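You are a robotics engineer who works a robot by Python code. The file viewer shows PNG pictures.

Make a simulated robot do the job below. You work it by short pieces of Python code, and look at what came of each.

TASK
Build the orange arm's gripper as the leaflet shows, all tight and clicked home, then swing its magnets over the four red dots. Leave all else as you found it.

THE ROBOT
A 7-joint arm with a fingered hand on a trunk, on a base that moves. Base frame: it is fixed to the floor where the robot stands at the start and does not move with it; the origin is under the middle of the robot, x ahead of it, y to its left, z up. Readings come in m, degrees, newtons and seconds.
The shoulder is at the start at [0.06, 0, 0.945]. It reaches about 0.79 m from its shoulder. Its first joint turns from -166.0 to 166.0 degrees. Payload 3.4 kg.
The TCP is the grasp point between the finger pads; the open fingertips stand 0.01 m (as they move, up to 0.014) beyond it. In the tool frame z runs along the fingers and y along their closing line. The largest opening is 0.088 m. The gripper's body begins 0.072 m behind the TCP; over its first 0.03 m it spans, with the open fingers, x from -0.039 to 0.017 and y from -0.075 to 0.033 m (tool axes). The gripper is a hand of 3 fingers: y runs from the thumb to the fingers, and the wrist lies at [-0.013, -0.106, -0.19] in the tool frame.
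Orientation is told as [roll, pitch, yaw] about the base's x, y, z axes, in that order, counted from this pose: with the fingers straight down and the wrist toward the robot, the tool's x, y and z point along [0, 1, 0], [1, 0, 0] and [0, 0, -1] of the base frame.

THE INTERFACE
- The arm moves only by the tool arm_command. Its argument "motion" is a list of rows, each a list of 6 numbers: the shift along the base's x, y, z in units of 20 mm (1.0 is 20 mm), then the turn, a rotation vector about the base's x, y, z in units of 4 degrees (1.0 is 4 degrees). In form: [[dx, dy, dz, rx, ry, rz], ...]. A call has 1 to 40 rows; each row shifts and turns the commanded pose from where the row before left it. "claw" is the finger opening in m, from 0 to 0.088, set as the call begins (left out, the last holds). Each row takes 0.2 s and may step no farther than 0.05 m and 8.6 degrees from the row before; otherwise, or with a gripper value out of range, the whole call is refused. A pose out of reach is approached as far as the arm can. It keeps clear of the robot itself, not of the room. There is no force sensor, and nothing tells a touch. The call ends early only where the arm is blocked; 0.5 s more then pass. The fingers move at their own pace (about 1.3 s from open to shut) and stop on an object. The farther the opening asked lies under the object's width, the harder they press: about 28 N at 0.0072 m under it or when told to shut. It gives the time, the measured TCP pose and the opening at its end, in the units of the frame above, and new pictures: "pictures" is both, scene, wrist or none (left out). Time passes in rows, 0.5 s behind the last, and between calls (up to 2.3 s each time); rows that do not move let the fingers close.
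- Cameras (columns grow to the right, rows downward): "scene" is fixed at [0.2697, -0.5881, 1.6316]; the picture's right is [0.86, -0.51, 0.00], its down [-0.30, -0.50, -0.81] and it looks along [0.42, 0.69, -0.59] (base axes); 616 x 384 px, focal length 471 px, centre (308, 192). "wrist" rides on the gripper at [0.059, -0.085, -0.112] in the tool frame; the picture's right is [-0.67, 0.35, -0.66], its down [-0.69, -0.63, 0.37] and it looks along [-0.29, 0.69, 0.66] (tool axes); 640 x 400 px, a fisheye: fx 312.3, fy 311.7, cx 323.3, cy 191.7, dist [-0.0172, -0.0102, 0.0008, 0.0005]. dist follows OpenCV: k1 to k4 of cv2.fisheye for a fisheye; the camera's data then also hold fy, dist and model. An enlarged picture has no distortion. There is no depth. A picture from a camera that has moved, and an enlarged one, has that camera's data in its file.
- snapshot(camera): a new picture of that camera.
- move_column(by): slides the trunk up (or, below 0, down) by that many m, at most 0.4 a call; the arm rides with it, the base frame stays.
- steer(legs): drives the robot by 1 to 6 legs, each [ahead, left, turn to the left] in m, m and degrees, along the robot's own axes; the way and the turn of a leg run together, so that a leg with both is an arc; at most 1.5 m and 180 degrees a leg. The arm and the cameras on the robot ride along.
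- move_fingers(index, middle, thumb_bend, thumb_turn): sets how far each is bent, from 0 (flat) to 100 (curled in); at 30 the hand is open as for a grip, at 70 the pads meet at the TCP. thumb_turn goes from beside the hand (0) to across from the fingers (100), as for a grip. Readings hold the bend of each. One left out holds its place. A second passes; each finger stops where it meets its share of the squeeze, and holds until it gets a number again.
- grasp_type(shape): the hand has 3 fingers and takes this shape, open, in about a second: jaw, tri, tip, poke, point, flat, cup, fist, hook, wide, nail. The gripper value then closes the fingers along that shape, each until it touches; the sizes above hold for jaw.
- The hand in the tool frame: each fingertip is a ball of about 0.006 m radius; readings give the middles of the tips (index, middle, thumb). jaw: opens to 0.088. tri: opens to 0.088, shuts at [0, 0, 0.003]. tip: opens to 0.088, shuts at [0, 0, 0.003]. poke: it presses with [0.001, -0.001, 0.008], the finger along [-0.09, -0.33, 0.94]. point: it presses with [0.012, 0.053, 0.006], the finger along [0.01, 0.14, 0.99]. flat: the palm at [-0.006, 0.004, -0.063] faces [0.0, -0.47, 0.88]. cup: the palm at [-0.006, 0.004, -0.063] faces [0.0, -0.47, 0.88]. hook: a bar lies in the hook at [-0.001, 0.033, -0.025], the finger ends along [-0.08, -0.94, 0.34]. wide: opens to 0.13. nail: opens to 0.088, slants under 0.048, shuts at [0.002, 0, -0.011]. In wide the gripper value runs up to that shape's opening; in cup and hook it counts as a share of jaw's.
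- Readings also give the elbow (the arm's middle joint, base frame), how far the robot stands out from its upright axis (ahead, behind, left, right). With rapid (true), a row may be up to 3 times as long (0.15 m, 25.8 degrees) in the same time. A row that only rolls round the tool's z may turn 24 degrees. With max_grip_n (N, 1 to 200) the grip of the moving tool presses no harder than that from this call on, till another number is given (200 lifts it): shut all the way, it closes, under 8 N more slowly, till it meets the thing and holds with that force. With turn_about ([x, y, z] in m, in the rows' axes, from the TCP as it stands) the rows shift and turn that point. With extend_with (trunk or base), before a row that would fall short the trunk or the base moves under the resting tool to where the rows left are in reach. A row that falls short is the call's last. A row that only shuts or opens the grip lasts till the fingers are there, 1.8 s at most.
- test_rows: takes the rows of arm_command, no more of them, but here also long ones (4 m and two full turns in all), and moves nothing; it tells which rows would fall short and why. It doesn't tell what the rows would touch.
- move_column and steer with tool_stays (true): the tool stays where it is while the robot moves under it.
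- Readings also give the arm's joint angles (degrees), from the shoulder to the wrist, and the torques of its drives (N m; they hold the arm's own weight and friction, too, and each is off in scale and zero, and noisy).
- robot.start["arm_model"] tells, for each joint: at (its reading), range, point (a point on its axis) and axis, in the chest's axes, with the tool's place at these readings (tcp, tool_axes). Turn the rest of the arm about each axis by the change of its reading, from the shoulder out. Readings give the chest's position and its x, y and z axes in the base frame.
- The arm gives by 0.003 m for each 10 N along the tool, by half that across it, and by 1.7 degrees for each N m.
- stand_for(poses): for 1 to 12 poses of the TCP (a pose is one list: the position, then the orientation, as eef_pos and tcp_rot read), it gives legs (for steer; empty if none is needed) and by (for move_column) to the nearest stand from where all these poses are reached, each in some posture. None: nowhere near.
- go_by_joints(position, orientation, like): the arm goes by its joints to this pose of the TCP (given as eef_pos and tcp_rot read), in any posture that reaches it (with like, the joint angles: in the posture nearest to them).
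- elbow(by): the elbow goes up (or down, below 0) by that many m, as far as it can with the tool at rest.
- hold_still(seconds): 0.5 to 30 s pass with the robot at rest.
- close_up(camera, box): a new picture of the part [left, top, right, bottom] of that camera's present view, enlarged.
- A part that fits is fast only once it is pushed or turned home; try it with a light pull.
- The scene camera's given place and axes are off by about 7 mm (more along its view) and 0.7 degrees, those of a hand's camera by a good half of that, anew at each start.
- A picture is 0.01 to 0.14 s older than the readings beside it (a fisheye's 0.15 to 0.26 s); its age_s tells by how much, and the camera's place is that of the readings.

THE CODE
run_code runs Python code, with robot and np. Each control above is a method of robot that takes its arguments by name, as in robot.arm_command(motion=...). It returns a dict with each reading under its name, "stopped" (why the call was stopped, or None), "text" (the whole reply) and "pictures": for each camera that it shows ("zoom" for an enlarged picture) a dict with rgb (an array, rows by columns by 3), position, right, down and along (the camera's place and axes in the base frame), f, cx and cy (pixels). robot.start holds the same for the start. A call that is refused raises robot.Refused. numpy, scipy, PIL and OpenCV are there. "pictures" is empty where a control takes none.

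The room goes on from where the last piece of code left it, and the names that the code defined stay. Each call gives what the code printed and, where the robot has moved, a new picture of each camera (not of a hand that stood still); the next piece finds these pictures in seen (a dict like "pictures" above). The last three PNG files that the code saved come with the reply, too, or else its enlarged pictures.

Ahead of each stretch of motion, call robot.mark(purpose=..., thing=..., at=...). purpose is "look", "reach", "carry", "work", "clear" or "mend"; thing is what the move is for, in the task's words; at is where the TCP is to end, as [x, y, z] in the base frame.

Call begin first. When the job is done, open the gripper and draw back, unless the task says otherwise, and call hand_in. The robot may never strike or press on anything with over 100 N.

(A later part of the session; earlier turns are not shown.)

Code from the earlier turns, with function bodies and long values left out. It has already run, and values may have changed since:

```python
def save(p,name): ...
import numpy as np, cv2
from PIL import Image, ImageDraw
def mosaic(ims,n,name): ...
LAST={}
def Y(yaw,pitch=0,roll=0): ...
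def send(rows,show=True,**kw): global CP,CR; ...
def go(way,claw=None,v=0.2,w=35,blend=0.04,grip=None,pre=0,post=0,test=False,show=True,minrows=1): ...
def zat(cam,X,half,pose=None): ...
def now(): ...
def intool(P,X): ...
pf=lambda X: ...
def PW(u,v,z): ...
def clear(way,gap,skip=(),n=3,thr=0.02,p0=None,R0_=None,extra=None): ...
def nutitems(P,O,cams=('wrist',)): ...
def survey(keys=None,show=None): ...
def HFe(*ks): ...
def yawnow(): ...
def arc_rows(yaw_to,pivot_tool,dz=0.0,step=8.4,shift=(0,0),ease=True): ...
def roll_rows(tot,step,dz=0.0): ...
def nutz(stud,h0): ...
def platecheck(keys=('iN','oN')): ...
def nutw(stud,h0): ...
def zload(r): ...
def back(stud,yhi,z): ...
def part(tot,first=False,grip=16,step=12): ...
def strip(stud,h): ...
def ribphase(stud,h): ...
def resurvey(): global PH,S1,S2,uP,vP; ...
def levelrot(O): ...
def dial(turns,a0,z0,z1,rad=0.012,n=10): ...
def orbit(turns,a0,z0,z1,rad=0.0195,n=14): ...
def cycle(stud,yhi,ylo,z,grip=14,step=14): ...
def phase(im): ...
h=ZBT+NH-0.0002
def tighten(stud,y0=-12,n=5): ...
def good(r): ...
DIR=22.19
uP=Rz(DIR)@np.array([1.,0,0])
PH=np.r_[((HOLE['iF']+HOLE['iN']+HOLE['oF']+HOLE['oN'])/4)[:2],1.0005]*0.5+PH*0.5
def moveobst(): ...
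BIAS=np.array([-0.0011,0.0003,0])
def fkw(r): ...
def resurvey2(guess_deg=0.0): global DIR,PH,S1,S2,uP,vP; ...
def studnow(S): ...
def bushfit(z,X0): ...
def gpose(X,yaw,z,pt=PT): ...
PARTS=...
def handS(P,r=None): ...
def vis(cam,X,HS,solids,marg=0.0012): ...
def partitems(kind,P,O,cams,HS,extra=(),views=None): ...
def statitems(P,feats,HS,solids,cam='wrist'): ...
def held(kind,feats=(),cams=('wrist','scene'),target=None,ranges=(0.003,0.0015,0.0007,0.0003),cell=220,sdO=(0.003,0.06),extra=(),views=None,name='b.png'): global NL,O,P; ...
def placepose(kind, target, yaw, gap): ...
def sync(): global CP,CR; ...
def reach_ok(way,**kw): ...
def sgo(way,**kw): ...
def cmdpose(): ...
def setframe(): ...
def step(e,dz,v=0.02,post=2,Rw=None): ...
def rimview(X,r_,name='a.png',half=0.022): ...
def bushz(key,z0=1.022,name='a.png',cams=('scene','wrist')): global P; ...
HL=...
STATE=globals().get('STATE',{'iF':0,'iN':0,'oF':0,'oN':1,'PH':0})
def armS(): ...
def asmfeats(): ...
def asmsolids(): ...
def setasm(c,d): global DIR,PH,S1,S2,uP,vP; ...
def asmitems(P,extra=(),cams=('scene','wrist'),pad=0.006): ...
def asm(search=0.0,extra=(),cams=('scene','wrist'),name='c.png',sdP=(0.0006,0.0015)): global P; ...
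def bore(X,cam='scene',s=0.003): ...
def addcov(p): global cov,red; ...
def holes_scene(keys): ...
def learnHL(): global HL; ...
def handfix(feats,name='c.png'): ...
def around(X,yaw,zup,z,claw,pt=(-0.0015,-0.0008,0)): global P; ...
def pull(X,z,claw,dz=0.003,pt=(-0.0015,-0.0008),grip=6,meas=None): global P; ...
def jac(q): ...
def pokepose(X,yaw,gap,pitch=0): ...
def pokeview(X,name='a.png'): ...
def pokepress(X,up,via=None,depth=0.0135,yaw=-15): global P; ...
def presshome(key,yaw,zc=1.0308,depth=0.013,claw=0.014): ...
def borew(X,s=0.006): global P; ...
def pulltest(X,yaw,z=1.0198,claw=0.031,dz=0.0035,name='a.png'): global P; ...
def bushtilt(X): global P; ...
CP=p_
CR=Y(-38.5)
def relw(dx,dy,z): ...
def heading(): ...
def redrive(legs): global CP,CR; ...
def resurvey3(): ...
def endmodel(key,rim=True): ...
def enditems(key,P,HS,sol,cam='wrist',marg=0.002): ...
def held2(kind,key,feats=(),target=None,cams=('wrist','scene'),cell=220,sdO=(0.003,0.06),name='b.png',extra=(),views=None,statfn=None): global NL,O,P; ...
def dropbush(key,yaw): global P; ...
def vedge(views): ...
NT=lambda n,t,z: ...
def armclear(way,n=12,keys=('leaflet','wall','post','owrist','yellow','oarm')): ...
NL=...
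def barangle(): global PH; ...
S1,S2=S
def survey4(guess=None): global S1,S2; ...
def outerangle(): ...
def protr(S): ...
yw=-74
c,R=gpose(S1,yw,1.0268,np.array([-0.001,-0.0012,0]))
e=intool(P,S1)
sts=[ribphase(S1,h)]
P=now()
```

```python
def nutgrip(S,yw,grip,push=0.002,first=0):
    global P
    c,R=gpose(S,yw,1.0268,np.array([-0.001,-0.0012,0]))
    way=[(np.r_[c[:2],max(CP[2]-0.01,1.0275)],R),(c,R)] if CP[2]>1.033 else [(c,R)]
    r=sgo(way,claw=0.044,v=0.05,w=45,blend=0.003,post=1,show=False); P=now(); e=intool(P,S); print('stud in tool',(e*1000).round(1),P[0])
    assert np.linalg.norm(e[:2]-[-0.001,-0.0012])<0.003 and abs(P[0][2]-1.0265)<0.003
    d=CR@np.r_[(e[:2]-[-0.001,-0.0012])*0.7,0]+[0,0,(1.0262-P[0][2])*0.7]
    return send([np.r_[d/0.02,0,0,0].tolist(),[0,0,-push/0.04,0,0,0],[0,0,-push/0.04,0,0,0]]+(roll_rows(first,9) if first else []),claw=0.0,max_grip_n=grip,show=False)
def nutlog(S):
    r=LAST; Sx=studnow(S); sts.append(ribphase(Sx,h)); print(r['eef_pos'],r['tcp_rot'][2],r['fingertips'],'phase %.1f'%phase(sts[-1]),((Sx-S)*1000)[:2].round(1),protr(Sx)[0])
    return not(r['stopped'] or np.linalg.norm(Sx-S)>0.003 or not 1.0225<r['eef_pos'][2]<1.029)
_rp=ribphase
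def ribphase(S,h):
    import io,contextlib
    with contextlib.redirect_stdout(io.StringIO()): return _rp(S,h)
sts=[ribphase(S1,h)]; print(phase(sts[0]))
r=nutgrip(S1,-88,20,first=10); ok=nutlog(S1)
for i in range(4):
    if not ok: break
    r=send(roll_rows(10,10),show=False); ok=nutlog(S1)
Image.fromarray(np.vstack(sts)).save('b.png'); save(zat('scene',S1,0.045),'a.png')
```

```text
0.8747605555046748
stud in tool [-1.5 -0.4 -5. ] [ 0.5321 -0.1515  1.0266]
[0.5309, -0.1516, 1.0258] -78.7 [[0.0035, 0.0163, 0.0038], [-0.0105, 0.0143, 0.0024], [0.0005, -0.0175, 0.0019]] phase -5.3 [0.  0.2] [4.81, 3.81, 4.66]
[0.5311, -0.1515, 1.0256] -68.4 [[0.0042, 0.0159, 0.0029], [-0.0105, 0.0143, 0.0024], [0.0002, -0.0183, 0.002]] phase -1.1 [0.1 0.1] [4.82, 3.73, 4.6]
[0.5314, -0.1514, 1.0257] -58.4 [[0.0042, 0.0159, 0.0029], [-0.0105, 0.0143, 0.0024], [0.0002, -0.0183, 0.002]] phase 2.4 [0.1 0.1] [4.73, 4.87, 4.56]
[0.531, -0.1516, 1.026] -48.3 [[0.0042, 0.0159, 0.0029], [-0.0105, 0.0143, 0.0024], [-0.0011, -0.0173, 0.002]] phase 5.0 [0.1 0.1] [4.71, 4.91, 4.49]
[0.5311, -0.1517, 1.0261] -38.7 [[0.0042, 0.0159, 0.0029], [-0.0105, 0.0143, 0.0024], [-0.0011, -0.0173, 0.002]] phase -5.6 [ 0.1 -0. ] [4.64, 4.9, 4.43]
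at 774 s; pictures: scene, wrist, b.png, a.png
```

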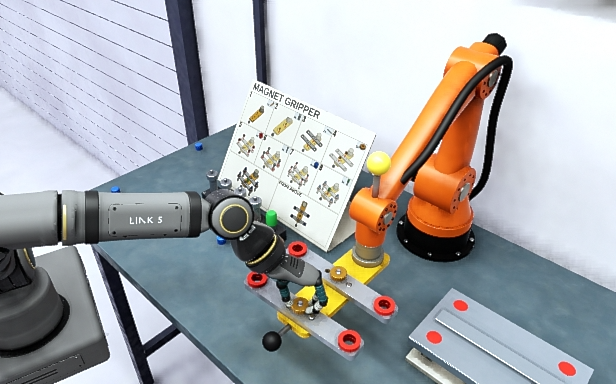

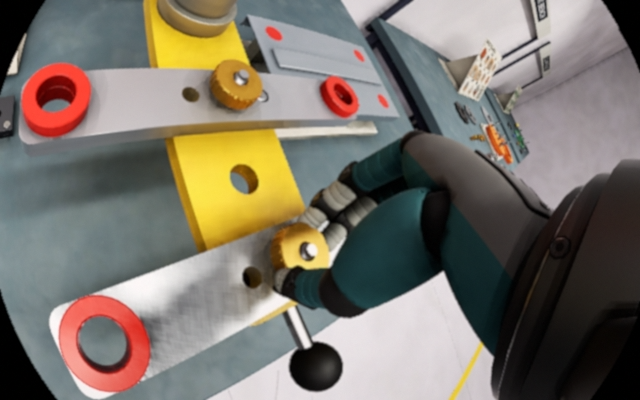

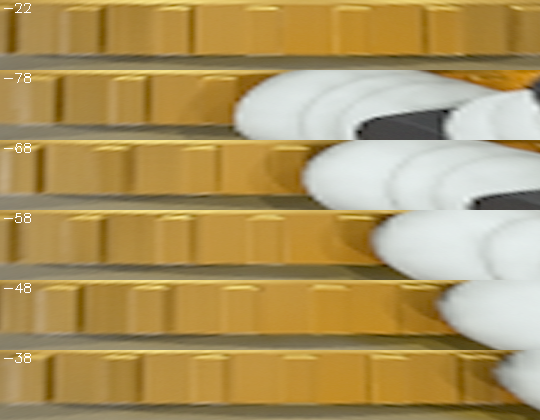

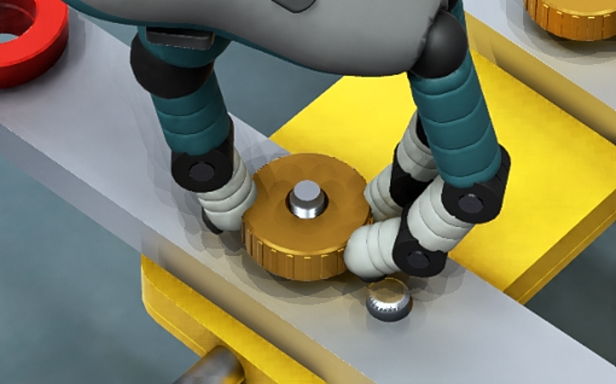

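```python
import inspect
s=robot.snapshot(camera='scene')['pictures']['scene']; w=robot.snapshot(camera='wrist')['pictures']['wrist']
Image.fromarray(s['rgb']).resize((1232,768),Image.LANCZOS).save('s.png'); Image.fromarray(w['rgb']).resize((1280,800),Image.LANCZOS).save('w.png')
z=zat('scene',PW(-0.02,0,1.01),0.14); save(z,'z.png')
print(LAST['text'])
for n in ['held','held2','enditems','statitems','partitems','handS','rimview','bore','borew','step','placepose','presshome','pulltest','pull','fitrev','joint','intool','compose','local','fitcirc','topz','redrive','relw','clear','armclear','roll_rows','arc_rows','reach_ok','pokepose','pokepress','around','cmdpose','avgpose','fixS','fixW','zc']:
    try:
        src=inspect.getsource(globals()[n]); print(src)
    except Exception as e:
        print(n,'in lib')
print(PARTS, STATE, HL, NL)
```

```text
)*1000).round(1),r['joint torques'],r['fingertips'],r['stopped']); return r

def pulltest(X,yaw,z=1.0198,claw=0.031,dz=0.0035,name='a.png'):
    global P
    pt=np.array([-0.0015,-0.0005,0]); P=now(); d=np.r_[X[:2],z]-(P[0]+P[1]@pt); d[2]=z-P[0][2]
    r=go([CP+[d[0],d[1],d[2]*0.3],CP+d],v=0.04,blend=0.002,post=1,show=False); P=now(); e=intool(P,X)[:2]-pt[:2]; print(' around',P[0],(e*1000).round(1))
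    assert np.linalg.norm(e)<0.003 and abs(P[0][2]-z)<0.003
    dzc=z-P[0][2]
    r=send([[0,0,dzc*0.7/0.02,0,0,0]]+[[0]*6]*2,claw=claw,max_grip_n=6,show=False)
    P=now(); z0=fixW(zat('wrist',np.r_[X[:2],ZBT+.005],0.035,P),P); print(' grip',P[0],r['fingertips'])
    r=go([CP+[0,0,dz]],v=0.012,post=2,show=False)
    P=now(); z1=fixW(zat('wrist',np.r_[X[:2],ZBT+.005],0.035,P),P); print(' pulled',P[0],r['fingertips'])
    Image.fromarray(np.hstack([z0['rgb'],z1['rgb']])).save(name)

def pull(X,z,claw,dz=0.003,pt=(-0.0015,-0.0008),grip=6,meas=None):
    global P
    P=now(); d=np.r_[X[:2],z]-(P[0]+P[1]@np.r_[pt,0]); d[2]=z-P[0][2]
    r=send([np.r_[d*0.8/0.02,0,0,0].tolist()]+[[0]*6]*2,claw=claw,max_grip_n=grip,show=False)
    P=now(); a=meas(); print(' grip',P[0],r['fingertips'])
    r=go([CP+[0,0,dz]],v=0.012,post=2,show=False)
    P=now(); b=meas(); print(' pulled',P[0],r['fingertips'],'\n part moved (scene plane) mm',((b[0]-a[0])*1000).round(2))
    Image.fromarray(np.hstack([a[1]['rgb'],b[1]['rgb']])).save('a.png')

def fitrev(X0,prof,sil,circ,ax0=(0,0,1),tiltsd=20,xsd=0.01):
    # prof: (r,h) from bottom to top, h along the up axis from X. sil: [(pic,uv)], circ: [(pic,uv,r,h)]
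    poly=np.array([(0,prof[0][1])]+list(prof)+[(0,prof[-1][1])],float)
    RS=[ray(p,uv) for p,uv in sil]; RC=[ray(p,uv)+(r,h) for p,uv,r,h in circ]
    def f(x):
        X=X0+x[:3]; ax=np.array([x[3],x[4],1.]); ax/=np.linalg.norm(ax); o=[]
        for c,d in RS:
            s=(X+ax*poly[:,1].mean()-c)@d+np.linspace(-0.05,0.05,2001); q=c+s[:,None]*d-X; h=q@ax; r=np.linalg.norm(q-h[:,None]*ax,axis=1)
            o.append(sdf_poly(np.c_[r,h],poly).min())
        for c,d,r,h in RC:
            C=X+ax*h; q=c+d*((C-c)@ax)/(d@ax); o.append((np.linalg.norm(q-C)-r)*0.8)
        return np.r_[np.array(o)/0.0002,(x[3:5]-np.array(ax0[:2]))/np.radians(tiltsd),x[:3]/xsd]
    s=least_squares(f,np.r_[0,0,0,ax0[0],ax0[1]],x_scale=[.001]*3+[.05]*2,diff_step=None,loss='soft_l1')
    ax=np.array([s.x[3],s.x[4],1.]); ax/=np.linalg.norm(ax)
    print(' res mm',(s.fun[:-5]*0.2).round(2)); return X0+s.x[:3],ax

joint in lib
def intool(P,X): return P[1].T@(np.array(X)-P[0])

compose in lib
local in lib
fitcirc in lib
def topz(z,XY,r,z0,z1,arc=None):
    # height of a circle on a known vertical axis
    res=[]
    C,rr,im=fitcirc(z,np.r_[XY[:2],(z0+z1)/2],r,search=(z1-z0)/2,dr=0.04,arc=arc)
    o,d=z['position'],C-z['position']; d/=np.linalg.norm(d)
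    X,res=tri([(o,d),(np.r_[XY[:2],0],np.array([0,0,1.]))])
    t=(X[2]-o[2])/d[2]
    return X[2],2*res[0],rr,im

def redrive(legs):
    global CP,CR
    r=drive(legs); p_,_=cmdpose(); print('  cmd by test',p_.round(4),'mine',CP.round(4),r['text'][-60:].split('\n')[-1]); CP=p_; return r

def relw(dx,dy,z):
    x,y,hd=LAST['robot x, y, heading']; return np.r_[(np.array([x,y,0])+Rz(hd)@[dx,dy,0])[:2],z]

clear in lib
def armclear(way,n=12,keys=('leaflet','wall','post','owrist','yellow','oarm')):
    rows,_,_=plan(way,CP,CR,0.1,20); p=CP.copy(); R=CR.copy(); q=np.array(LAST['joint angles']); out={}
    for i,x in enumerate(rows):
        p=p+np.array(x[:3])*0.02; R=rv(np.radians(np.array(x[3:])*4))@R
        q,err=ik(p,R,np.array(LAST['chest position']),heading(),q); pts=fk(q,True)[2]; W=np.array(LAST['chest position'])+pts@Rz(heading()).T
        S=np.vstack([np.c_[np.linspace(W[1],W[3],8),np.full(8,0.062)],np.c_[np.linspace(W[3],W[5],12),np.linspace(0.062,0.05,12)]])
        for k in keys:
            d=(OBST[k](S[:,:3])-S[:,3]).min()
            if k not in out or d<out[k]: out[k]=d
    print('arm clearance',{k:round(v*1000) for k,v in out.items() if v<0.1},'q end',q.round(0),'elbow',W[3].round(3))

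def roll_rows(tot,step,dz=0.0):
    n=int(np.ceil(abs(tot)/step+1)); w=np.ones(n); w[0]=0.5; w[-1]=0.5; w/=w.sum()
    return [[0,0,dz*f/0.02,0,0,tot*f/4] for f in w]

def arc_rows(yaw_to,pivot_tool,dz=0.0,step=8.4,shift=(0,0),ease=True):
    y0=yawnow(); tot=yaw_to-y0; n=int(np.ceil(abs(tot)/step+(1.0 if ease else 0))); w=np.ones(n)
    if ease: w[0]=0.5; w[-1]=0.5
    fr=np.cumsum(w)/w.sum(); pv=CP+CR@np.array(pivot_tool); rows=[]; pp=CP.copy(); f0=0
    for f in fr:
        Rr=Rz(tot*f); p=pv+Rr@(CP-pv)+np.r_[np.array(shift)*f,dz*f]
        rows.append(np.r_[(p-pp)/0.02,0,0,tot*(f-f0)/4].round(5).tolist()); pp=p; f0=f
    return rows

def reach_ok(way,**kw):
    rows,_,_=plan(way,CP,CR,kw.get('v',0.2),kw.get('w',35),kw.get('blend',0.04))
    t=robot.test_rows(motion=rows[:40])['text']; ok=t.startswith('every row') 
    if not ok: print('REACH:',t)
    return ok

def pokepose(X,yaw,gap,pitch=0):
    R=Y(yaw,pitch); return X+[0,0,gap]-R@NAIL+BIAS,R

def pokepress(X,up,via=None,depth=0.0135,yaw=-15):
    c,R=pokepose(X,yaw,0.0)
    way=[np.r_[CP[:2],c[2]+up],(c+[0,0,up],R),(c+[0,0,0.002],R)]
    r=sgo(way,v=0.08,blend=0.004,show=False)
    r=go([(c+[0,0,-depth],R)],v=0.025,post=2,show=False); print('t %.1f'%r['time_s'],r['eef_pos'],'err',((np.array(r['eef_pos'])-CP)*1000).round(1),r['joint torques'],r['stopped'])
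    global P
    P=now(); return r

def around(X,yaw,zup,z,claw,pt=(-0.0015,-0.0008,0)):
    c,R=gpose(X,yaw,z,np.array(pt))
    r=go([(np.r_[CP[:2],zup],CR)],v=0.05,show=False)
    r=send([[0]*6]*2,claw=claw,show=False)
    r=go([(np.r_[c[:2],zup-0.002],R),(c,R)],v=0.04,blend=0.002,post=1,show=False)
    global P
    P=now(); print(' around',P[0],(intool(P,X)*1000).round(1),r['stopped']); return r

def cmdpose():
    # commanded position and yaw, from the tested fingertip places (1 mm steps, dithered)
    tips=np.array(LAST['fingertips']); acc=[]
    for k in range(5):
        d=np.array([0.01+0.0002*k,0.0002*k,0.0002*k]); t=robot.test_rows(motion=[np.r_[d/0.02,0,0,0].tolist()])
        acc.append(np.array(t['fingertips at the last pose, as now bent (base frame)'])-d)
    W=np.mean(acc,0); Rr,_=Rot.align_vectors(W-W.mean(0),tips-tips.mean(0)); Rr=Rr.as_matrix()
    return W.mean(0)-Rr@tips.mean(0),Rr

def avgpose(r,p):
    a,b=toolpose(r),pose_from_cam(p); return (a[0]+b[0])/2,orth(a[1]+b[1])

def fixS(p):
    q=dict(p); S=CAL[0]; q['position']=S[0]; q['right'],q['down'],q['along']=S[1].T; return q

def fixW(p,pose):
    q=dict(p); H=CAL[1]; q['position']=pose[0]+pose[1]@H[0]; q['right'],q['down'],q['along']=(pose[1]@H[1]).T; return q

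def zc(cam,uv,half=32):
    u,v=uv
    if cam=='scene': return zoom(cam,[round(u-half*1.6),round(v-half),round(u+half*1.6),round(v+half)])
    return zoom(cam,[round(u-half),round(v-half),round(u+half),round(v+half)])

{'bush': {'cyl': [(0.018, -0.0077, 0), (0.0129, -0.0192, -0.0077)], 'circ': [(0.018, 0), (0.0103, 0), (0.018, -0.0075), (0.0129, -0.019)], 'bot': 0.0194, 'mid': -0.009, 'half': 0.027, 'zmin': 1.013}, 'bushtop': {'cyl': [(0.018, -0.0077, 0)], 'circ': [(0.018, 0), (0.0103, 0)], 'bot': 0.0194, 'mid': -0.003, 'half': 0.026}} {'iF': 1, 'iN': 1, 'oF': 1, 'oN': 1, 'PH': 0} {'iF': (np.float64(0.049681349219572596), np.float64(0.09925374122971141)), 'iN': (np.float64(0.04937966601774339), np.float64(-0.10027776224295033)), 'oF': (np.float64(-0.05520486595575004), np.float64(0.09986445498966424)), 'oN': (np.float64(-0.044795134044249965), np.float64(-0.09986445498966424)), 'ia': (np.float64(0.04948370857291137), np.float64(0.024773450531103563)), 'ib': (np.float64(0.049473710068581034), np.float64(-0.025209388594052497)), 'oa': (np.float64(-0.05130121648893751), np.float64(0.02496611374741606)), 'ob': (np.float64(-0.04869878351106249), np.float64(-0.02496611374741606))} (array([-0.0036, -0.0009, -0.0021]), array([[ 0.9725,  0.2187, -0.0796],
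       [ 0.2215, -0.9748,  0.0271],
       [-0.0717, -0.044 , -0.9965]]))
at 774 s; pictures: s.png, w.png, z.png
```

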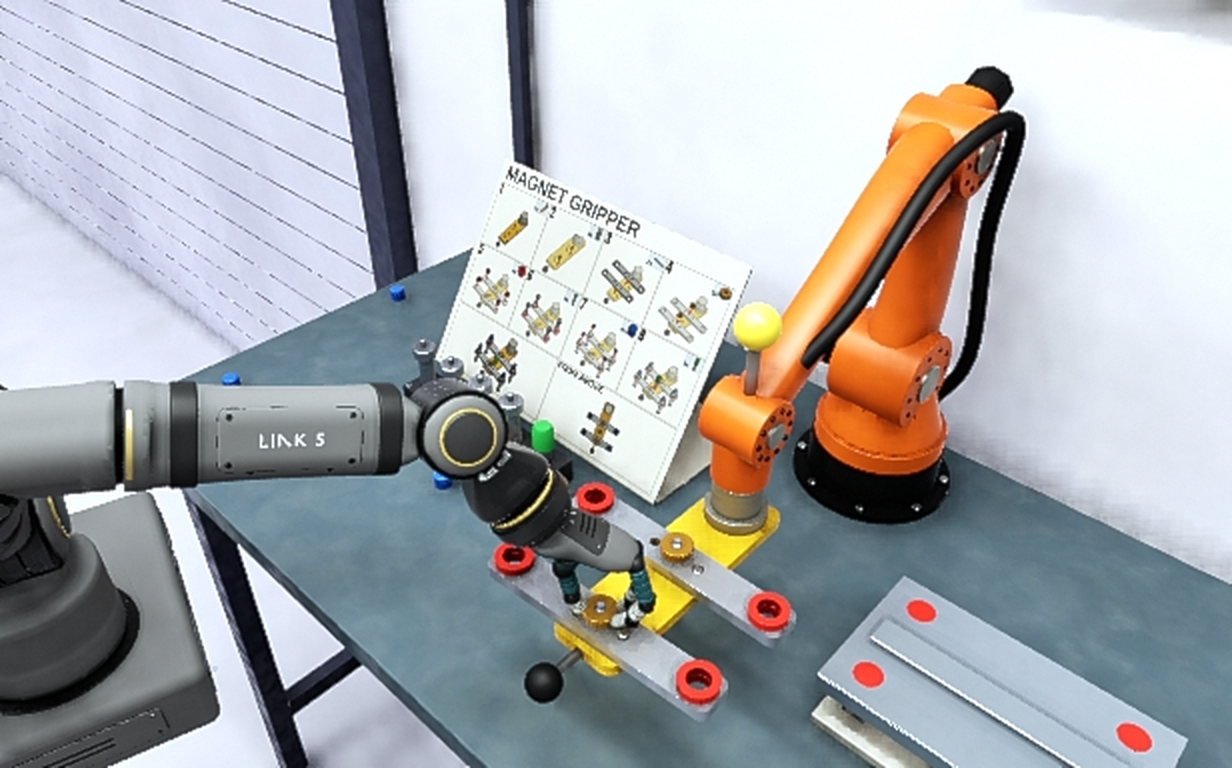

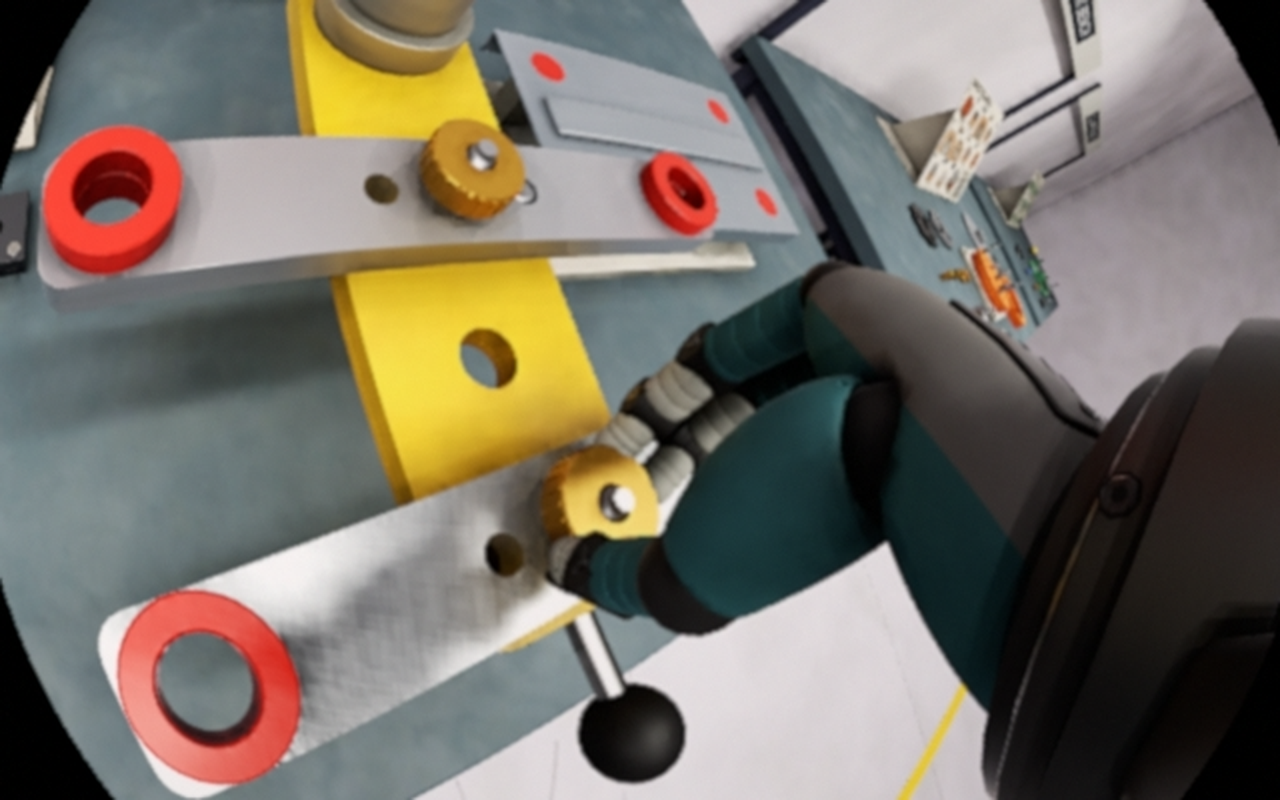

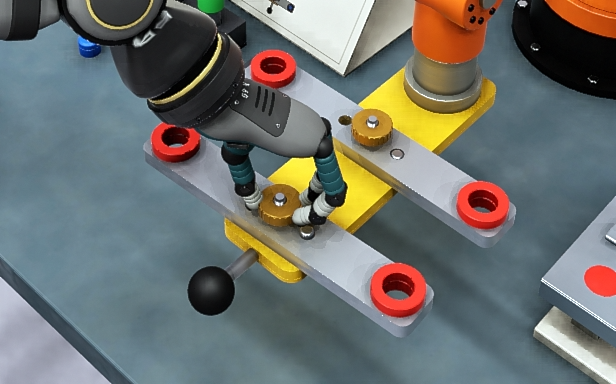

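```python
print(LAST['text'])
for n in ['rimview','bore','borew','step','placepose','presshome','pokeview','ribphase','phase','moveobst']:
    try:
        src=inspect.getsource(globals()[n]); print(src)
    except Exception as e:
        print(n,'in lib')
print(CP,yawnow(),PH,DIR,S1,S2)
```

```text
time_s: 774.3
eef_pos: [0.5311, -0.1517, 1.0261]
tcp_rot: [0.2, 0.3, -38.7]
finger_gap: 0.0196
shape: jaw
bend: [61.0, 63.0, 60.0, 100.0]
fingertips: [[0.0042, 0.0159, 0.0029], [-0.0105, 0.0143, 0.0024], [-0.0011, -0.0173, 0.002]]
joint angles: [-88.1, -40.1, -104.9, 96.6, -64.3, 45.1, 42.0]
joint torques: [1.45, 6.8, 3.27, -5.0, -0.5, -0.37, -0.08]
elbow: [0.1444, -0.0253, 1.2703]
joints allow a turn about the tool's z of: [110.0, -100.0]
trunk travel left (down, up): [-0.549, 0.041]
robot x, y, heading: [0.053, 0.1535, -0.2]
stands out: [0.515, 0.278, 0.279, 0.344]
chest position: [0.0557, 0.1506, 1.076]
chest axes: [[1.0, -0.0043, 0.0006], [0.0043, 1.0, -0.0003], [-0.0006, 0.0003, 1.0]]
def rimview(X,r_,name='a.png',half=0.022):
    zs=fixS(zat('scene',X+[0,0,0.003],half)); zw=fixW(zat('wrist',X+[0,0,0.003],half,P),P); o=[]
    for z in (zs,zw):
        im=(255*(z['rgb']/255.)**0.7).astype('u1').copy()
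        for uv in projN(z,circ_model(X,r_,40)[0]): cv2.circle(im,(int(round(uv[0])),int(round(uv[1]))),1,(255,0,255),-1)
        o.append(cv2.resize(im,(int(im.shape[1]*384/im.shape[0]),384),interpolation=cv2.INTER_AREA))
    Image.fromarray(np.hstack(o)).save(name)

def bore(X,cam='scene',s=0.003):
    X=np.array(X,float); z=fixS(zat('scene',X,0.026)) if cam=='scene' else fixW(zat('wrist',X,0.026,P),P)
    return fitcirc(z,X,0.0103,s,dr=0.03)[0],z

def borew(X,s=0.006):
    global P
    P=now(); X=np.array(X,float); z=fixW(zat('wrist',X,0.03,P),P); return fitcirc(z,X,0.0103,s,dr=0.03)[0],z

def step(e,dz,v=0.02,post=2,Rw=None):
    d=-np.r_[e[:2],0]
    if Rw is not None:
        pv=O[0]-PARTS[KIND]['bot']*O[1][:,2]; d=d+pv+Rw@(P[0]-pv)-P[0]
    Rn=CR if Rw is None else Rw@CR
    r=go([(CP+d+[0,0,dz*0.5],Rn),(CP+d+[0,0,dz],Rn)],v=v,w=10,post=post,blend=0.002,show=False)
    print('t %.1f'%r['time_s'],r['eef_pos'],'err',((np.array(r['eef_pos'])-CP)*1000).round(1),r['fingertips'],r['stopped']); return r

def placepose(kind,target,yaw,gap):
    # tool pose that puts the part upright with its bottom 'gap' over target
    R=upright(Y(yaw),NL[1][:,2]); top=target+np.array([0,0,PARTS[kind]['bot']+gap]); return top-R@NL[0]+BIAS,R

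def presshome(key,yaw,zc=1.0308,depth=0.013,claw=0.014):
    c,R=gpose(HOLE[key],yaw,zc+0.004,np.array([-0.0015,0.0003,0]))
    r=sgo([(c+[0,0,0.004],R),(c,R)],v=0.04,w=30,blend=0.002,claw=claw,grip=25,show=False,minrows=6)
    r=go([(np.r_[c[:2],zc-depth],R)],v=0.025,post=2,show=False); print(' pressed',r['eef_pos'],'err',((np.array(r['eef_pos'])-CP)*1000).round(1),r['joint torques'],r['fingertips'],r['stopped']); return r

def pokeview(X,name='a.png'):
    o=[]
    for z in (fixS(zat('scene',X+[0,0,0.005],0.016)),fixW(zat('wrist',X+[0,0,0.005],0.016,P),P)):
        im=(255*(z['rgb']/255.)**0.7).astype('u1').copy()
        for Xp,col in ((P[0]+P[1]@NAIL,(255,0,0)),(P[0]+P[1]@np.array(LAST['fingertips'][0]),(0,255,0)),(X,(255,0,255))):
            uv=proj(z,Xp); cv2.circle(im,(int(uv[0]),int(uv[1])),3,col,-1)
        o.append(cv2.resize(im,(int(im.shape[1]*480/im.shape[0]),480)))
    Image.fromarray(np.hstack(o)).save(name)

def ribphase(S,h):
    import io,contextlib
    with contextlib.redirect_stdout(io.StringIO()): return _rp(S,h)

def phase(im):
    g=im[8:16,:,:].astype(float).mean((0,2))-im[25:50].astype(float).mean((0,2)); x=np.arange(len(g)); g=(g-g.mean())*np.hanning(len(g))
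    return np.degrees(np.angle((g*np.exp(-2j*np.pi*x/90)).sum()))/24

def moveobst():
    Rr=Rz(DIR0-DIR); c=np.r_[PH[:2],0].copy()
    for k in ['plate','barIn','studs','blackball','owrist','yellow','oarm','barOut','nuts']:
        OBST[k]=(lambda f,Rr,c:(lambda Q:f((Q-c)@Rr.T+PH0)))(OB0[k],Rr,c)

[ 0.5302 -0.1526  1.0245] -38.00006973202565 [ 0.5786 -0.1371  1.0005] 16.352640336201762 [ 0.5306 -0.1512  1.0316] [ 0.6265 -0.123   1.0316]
at 774 s; pictures: none, as the robot has not moved
```

```python
vv=0.085; uc=-0.05-vv*np.sin(np.radians(3.0))
T=PW(uc+0.002,vv,1.007)+BIAS; R=Y(DIR)
way=[(CP+[0,0,0.004],CR),(CP+[0,0,0.024],Y(-34)),(np.r_[T[:2],1.046],R),(np.r_[T[:2],1.03],R),(T,R)]
clear(way,0.056,skip=('nuts','studs'))
robot.mark(purpose='mend',thing='outer bar',at=T.tolist())
r=sgo(way,claw=0.056,v=0.08,w=45,blend=0.008,pre=1,post=1,show=False)
P=now(); print(r['eef_pos'],r['fingertips'],pf(P[0]).round(4))
survey4(); a=outerangle()
z=zat('scene',PW(-0.04,0,1.01),0.11); w=robot.snapshot(camera='wrist')['pictures']['wrist']; save(z,'a.png'); save(w,'b.png')
```

```text
clearance: [('barOut', 6, 'middle', 0.91), ('dowel', 10, 'middle', 0.0), ('plate', 18, 'middle', 0.0)]
[0.5039, -0.0701, 1.0062] [[0.0053, 0.0335, 0.0038], [-0.0091, 0.0339, 0.003], [0.0006, -0.0358, 0.0019]] [-0.0527  0.0854  1.007 ]
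 PH [ 0.5786 -0.1372] DIR 16.38 len 99.9 moved [ 0.  -0.1]
 outer bar angle 2.86 [ -45.  -100.5]
at 778 s; pictures: scene, wrist, a.png, b.png
```

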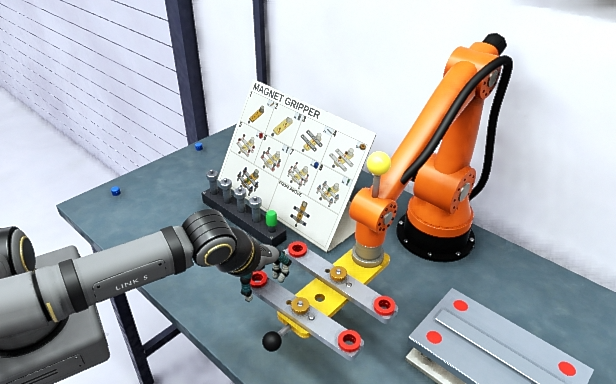

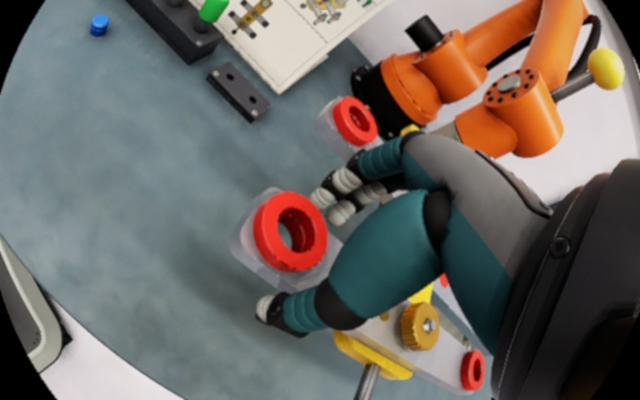

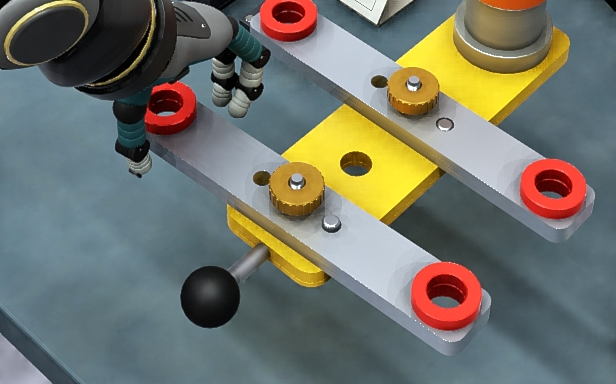

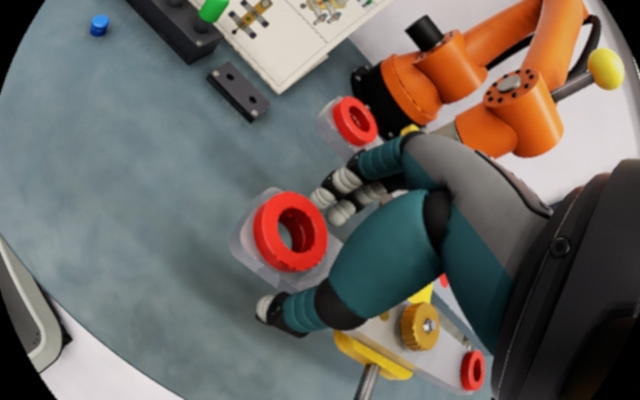

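```python
robot.mark(purpose='mend',thing='outer bar',at=(CP+0.013*uP).tolist())
r=go([CP+0.0115*uP],v=0.015,post=2,show=False)
P=now(); print(r['eef_pos'],r['fingertips'],pf(P[0]).round(4),((P[0]-CP)*1000).round(1))
survey4(); a=outerangle()
z=zat('scene',PW(-0.05,-0.015,1.015),0.035); save(z,'a.png')
```

```text
[0.5142, -0.067, 1.0072] [[0.0053, 0.0335, 0.0038], [-0.0091, 0.0339, 0.003], [0.0006, -0.0358, 0.0019]] [-0.0413  0.0853  1.0075] [ 0.7 -0.3  0.5]
 PH [ 0.5786 -0.1371] DIR 16.37 len 99.9 moved [-0.   0.1]
 outer bar angle 1.48 [ -47.4 -100.6]
at 780 s; pictures: scene, wrist, a.png
```

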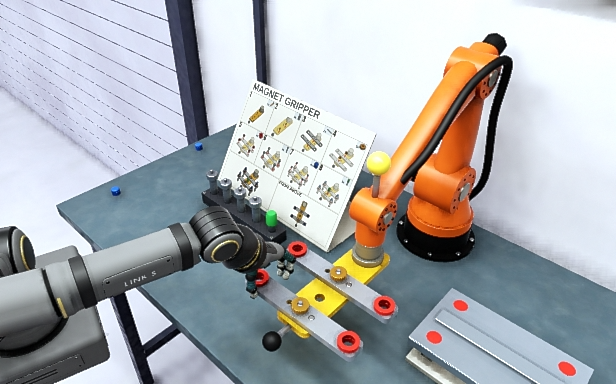

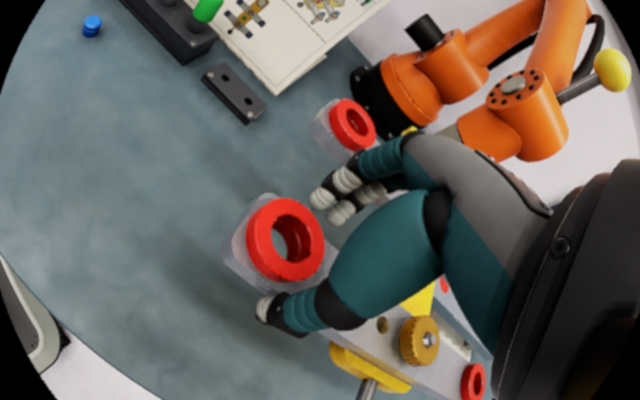

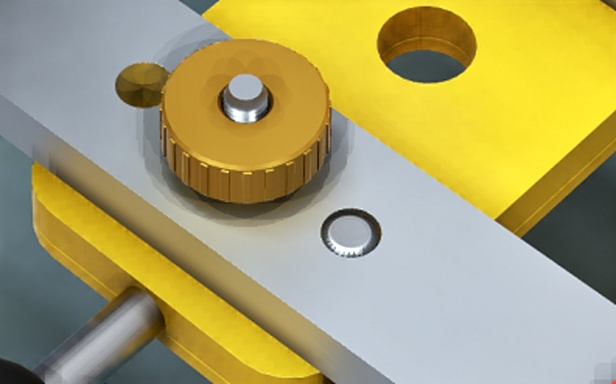

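```python
r=go([CP+0.0022*uP],v=0.01,post=2,show=False)
P=now(); print(r['eef_pos'],pf(P[0]).round(4),((P[0]-CP)*1000).round(1))
survey4(); a=outerangle(); print(barangle()[0]); print(protr(S1),protr(S2))
z=zat('scene',PW(-0.05,-0.015,1.015),0.035); z2=zat('scene',PW(0.05,-0.015,1.015),0.035); mosaic([z['rgb'],z2['rgb']],2,'a.png')
```

```text
[0.5161, -0.0664, 1.0068] [-0.0405  0.0852  1.0071] [-0.7 -0.6  0.1]
 PH [ 0.5785 -0.137 ] DIR 16.35 len 99.9 moved [-0.   0.1]
 outer bar angle 0.89 [ -48.4 -100.6]
 plate dir 16.34 S1 shift [0.1 0.1] bar angle 0.86 / 0.84
0.8445752697135589
([4.56, 4.93, 4.42], array([ 0.5306, -0.151 ,  1.0316])) ([4.87, 5.13, 4.62], array([ 0.6265, -0.1229,  1.0316]))
at 781 s; pictures: scene, wrist, a.png
```

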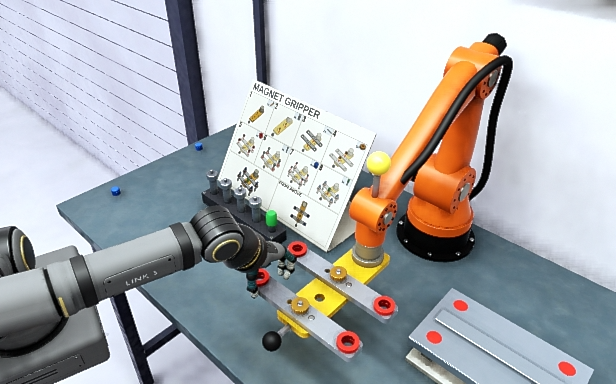

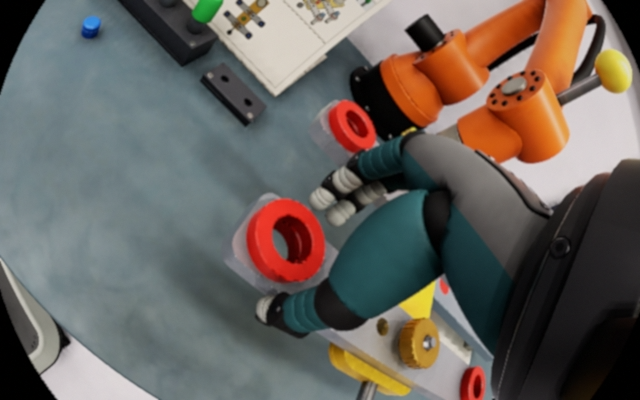

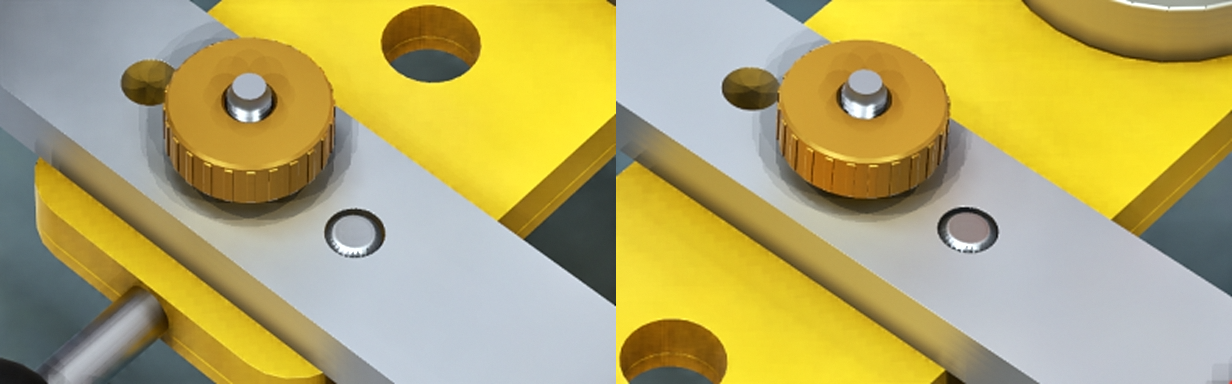

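```python
r=go([CP+0.0009*uP],v=0.01,post=2,show=False)
P=now(); print(r['eef_pos'],pf(P[0]).round(4),((P[0]-CP)*1000).round(1))
survey4(); a=outerangle(); print(barangle()[0])
z=zat('scene',PW(-0.05,-0.015,1.015),0.035); z2=zat('scene',PW(0.05,-0.015,1.015),0.035); mosaic([z['rgb'],z2['rgb']],2,'a.png')
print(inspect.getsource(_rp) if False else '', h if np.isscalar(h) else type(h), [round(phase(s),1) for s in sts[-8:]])
```

```text
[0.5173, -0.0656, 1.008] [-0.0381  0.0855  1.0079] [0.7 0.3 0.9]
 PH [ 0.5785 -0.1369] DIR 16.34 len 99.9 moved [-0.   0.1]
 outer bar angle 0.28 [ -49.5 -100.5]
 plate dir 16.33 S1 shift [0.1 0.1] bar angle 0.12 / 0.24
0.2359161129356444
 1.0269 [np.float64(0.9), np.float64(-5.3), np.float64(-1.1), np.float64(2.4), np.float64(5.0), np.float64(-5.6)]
at 782 s; pictures: scene, wrist, a.png
```

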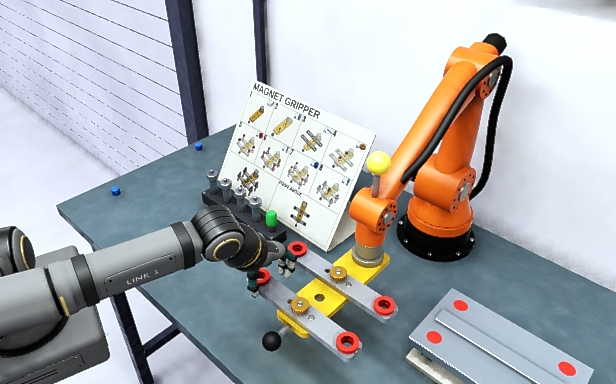

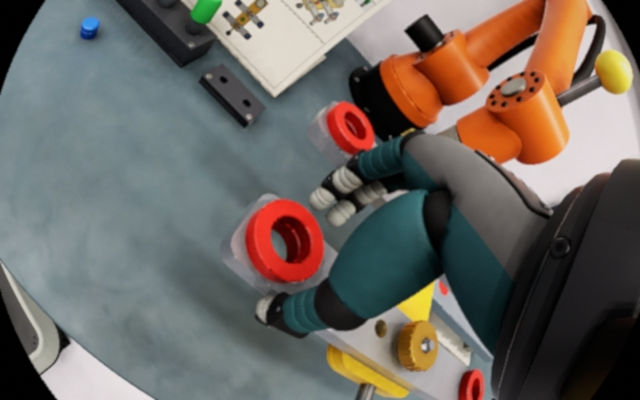

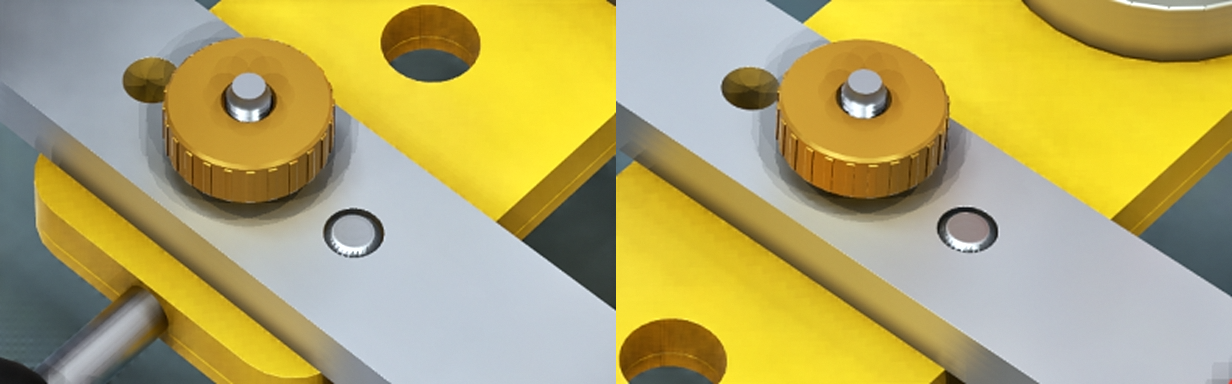

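```python
yw=-15
c,R=gpose(S1,yw,1.0268,np.array([-0.001,-0.0012,0]))
way=[(CP-0.006*uP+[0,0,0.004],CR),(np.r_[(CP-0.008*uP)[:2],1.047],CR),(np.r_[c[:2],1.047],R),(np.r_[c[:2],1.037],R)]
clear(way,0.056,skip=('dowel',))
robot.mark(purpose='reach',thing='outer nut',at=c.tolist())
r=sgo(way,v=0.09,w=45,blend=0.01,show=False)
r=nutgrip(S1,yw,14,push=0.002)
print(nutlog(S1))
z=zat('scene',S1-[0,0,0.005],0.035); save(z,'a.png')
```

```text
clearance: [('barOut', -1, 'thumb', 0.0), ('nuts', 13, 'thumb', 0.96)]
stud in tool [-1.3 -2.1 -4.3] [ 0.5329 -0.1503  1.0273]
[0.5314, -0.1503, 1.0249] -15.6 [[0.005, 0.0147, 0.0045], [-0.0095, 0.0161, 0.0037], [-0.0006, -0.0227, 0.0019]] phase -6.3 [0.  0.2] [4.67, 4.98, 4.45]
True
at 787 s; pictures: scene, wrist, a.png
```

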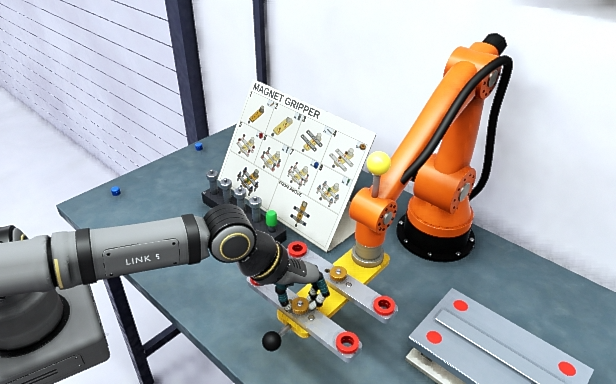

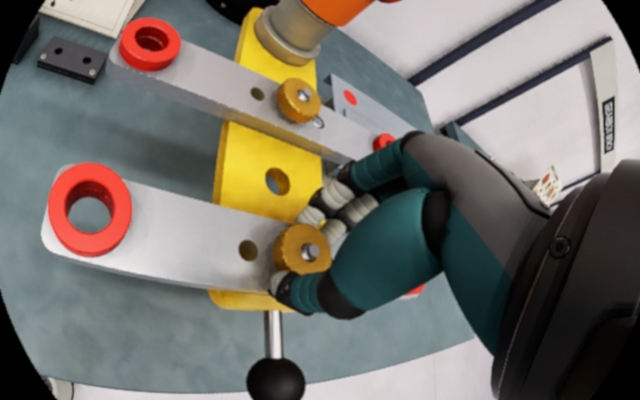

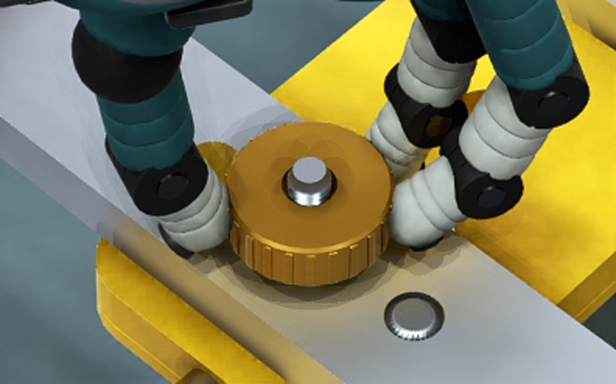

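```python
robot.mark(purpose='work',thing='outer nut',at=CP.tolist())
r=send(arc_rows(-65,(-0.001,-0.0015,0),step=8.0),max_grip_n=18,show=False)
ok=nutlog(S1); P=now(); print((intool(P,S1)*1000).round(1)); a=outerangle()
z=zat('scene',S1-[0,0,0.005],0.035); save(z,'a.png')
```

```text
[0.5322, -0.1502, 1.0255] -65.0 [[0.0049, 0.0142, 0.0039], [-0.0092, 0.0155, 0.0027], [0.001, -0.0177, 0.0022]] phase -1.6 [0.  0.2] [4.75, 5.09, 4.63]
[-1.8 -0.6 -6.1]
 outer bar angle 0.24 [ -49.6 -100.4]
at 789 s; pictures: scene, wrist, a.png
```

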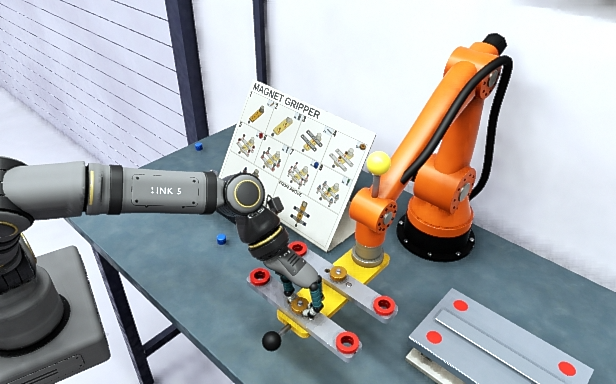

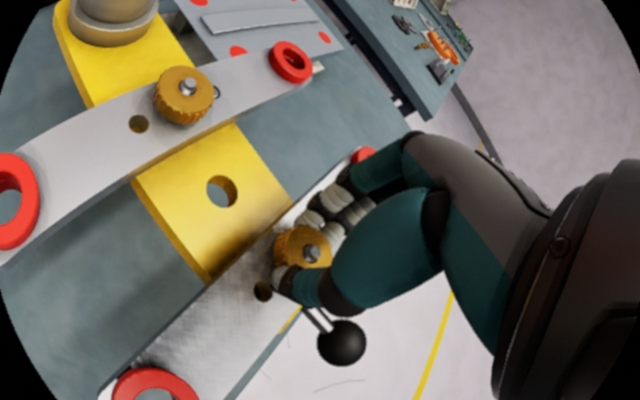

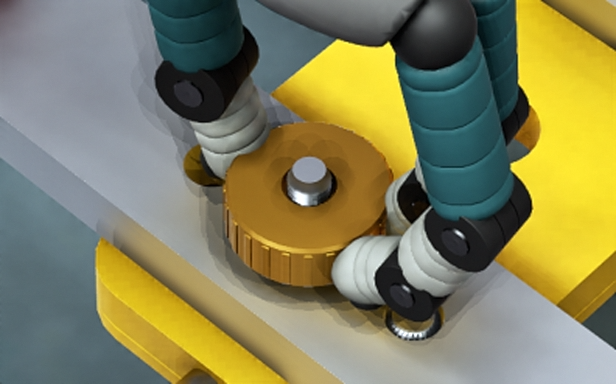

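```python
for yw in (-84,-94):
    r=send(arc_rows(yw,(-0.001,-0.0015,0),step=7.0),max_grip_n=22,show=False)
    ok=nutlog(S1)
    if not ok: break
P=now(); print((intool(P,S1)*1000).round(1)); a=outerangle()
z=zat('scene',S1-[0,0,0.005],0.035); save(z,'a.png'); mosaic(sts[-4:],1,'b.png')
```

```text
[0.5321, -0.1505, 1.0255] -84.2 [[0.0061, 0.0137, 0.005], [-0.0092, 0.0155, 0.0027], [-0.0001, -0.0178, 0.0021]] phase 4.6 [-0.1  0.6] [5.04, 5.08, 4.59]
[0.5327, -0.1504, 1.0254] -93.9 [[0.0056, 0.0134, 0.0044], [-0.0085, 0.0165, 0.0035], [-0.0021, -0.0185, 0.0023]] phase -4.5 [-0.3  1.1] [3.93, 5.11, 4.63]
[-2.4 -0.2 -6.3]
 outer bar angle 0.10 [-49.8 -99.5]
at 791 s; pictures: scene, wrist, a.png, b.png
```

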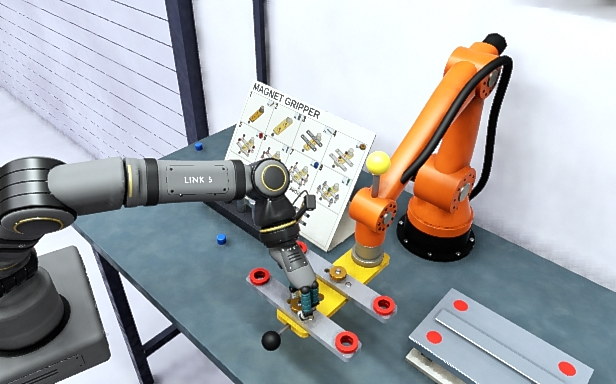

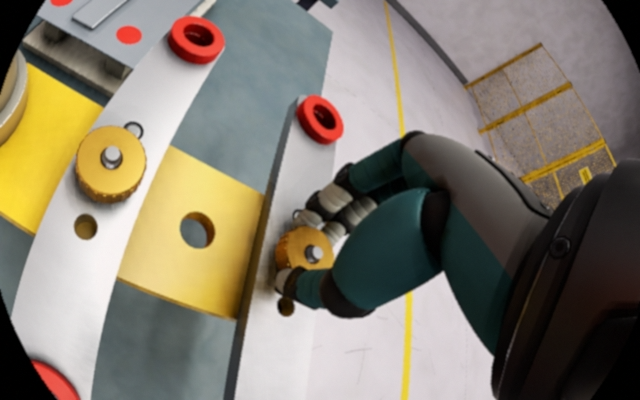

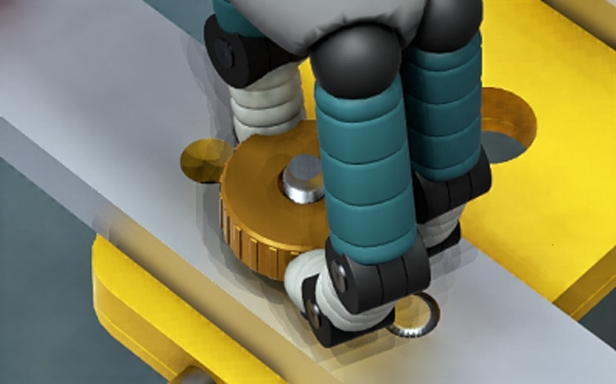

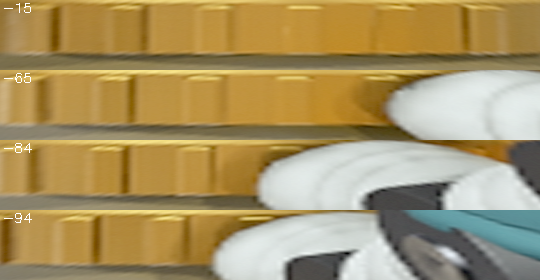

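```python
survey4()
robot.mark(purpose='work',thing='outer nut',at=CP.tolist())
r=send([[0]*6],claw=0.044,show=False)
r=nutgrip(S1,-48,24,push=0.002,first=-8)
ok=nutlog(S1)
if ok:
    for yw in (-68,-80):
        r=send(arc_rows(yw,(-0.001,-0.0015,0),step=7.0),max_grip_n=28,show=False)
        ok=nutlog(S1)
        if not ok: break
P=now(); print((intool(P,S1)*1000).round(1))
z=zat('scene',S1-[0,0,0.005],0.035); save(z,'a.png'); mosaic(sts[-6:],1,'b.png')
```

```text
PH [ 0.5782 -0.1359] DIR 16.15 len 99.9 moved [-0.3  0.9]
stud in tool [-0.6 -0.9 -4.3] [ 0.5312 -0.1501  1.0273]
[0.5327, -0.1487, 1.0261] -56.4 [[0.0071, 0.0142, 0.0029], [-0.0094, 0.0156, 0.0032], [-0.003, -0.017, 0.0015]] phase 3.5 [ 0.1 -0.1] [4.96, 5.14, 4.64]
[0.534, -0.1491, 1.0236] -67.9 [[0.0014, 0.0135, 0.0022], [-0.0107, 0.016, 0.0032], [-0.0001, -0.0165, 0.0022]] phase -0.1 [ 0.1 -0.1] [4.95, 5.19, 4.71]
[0.5352, -0.1485, 1.0238] -79.8 [[0.0024, 0.0133, 0.0038], [-0.009, 0.0172, 0.0034], [-0.004, -0.0162, 0.0017]] phase 4.3 [0.1 0.1] [5.22, 5.27, 4.74]
[-4.7 -0.3 -7. ]
at 800 s; pictures: scene, wrist, a.png, b.png
```

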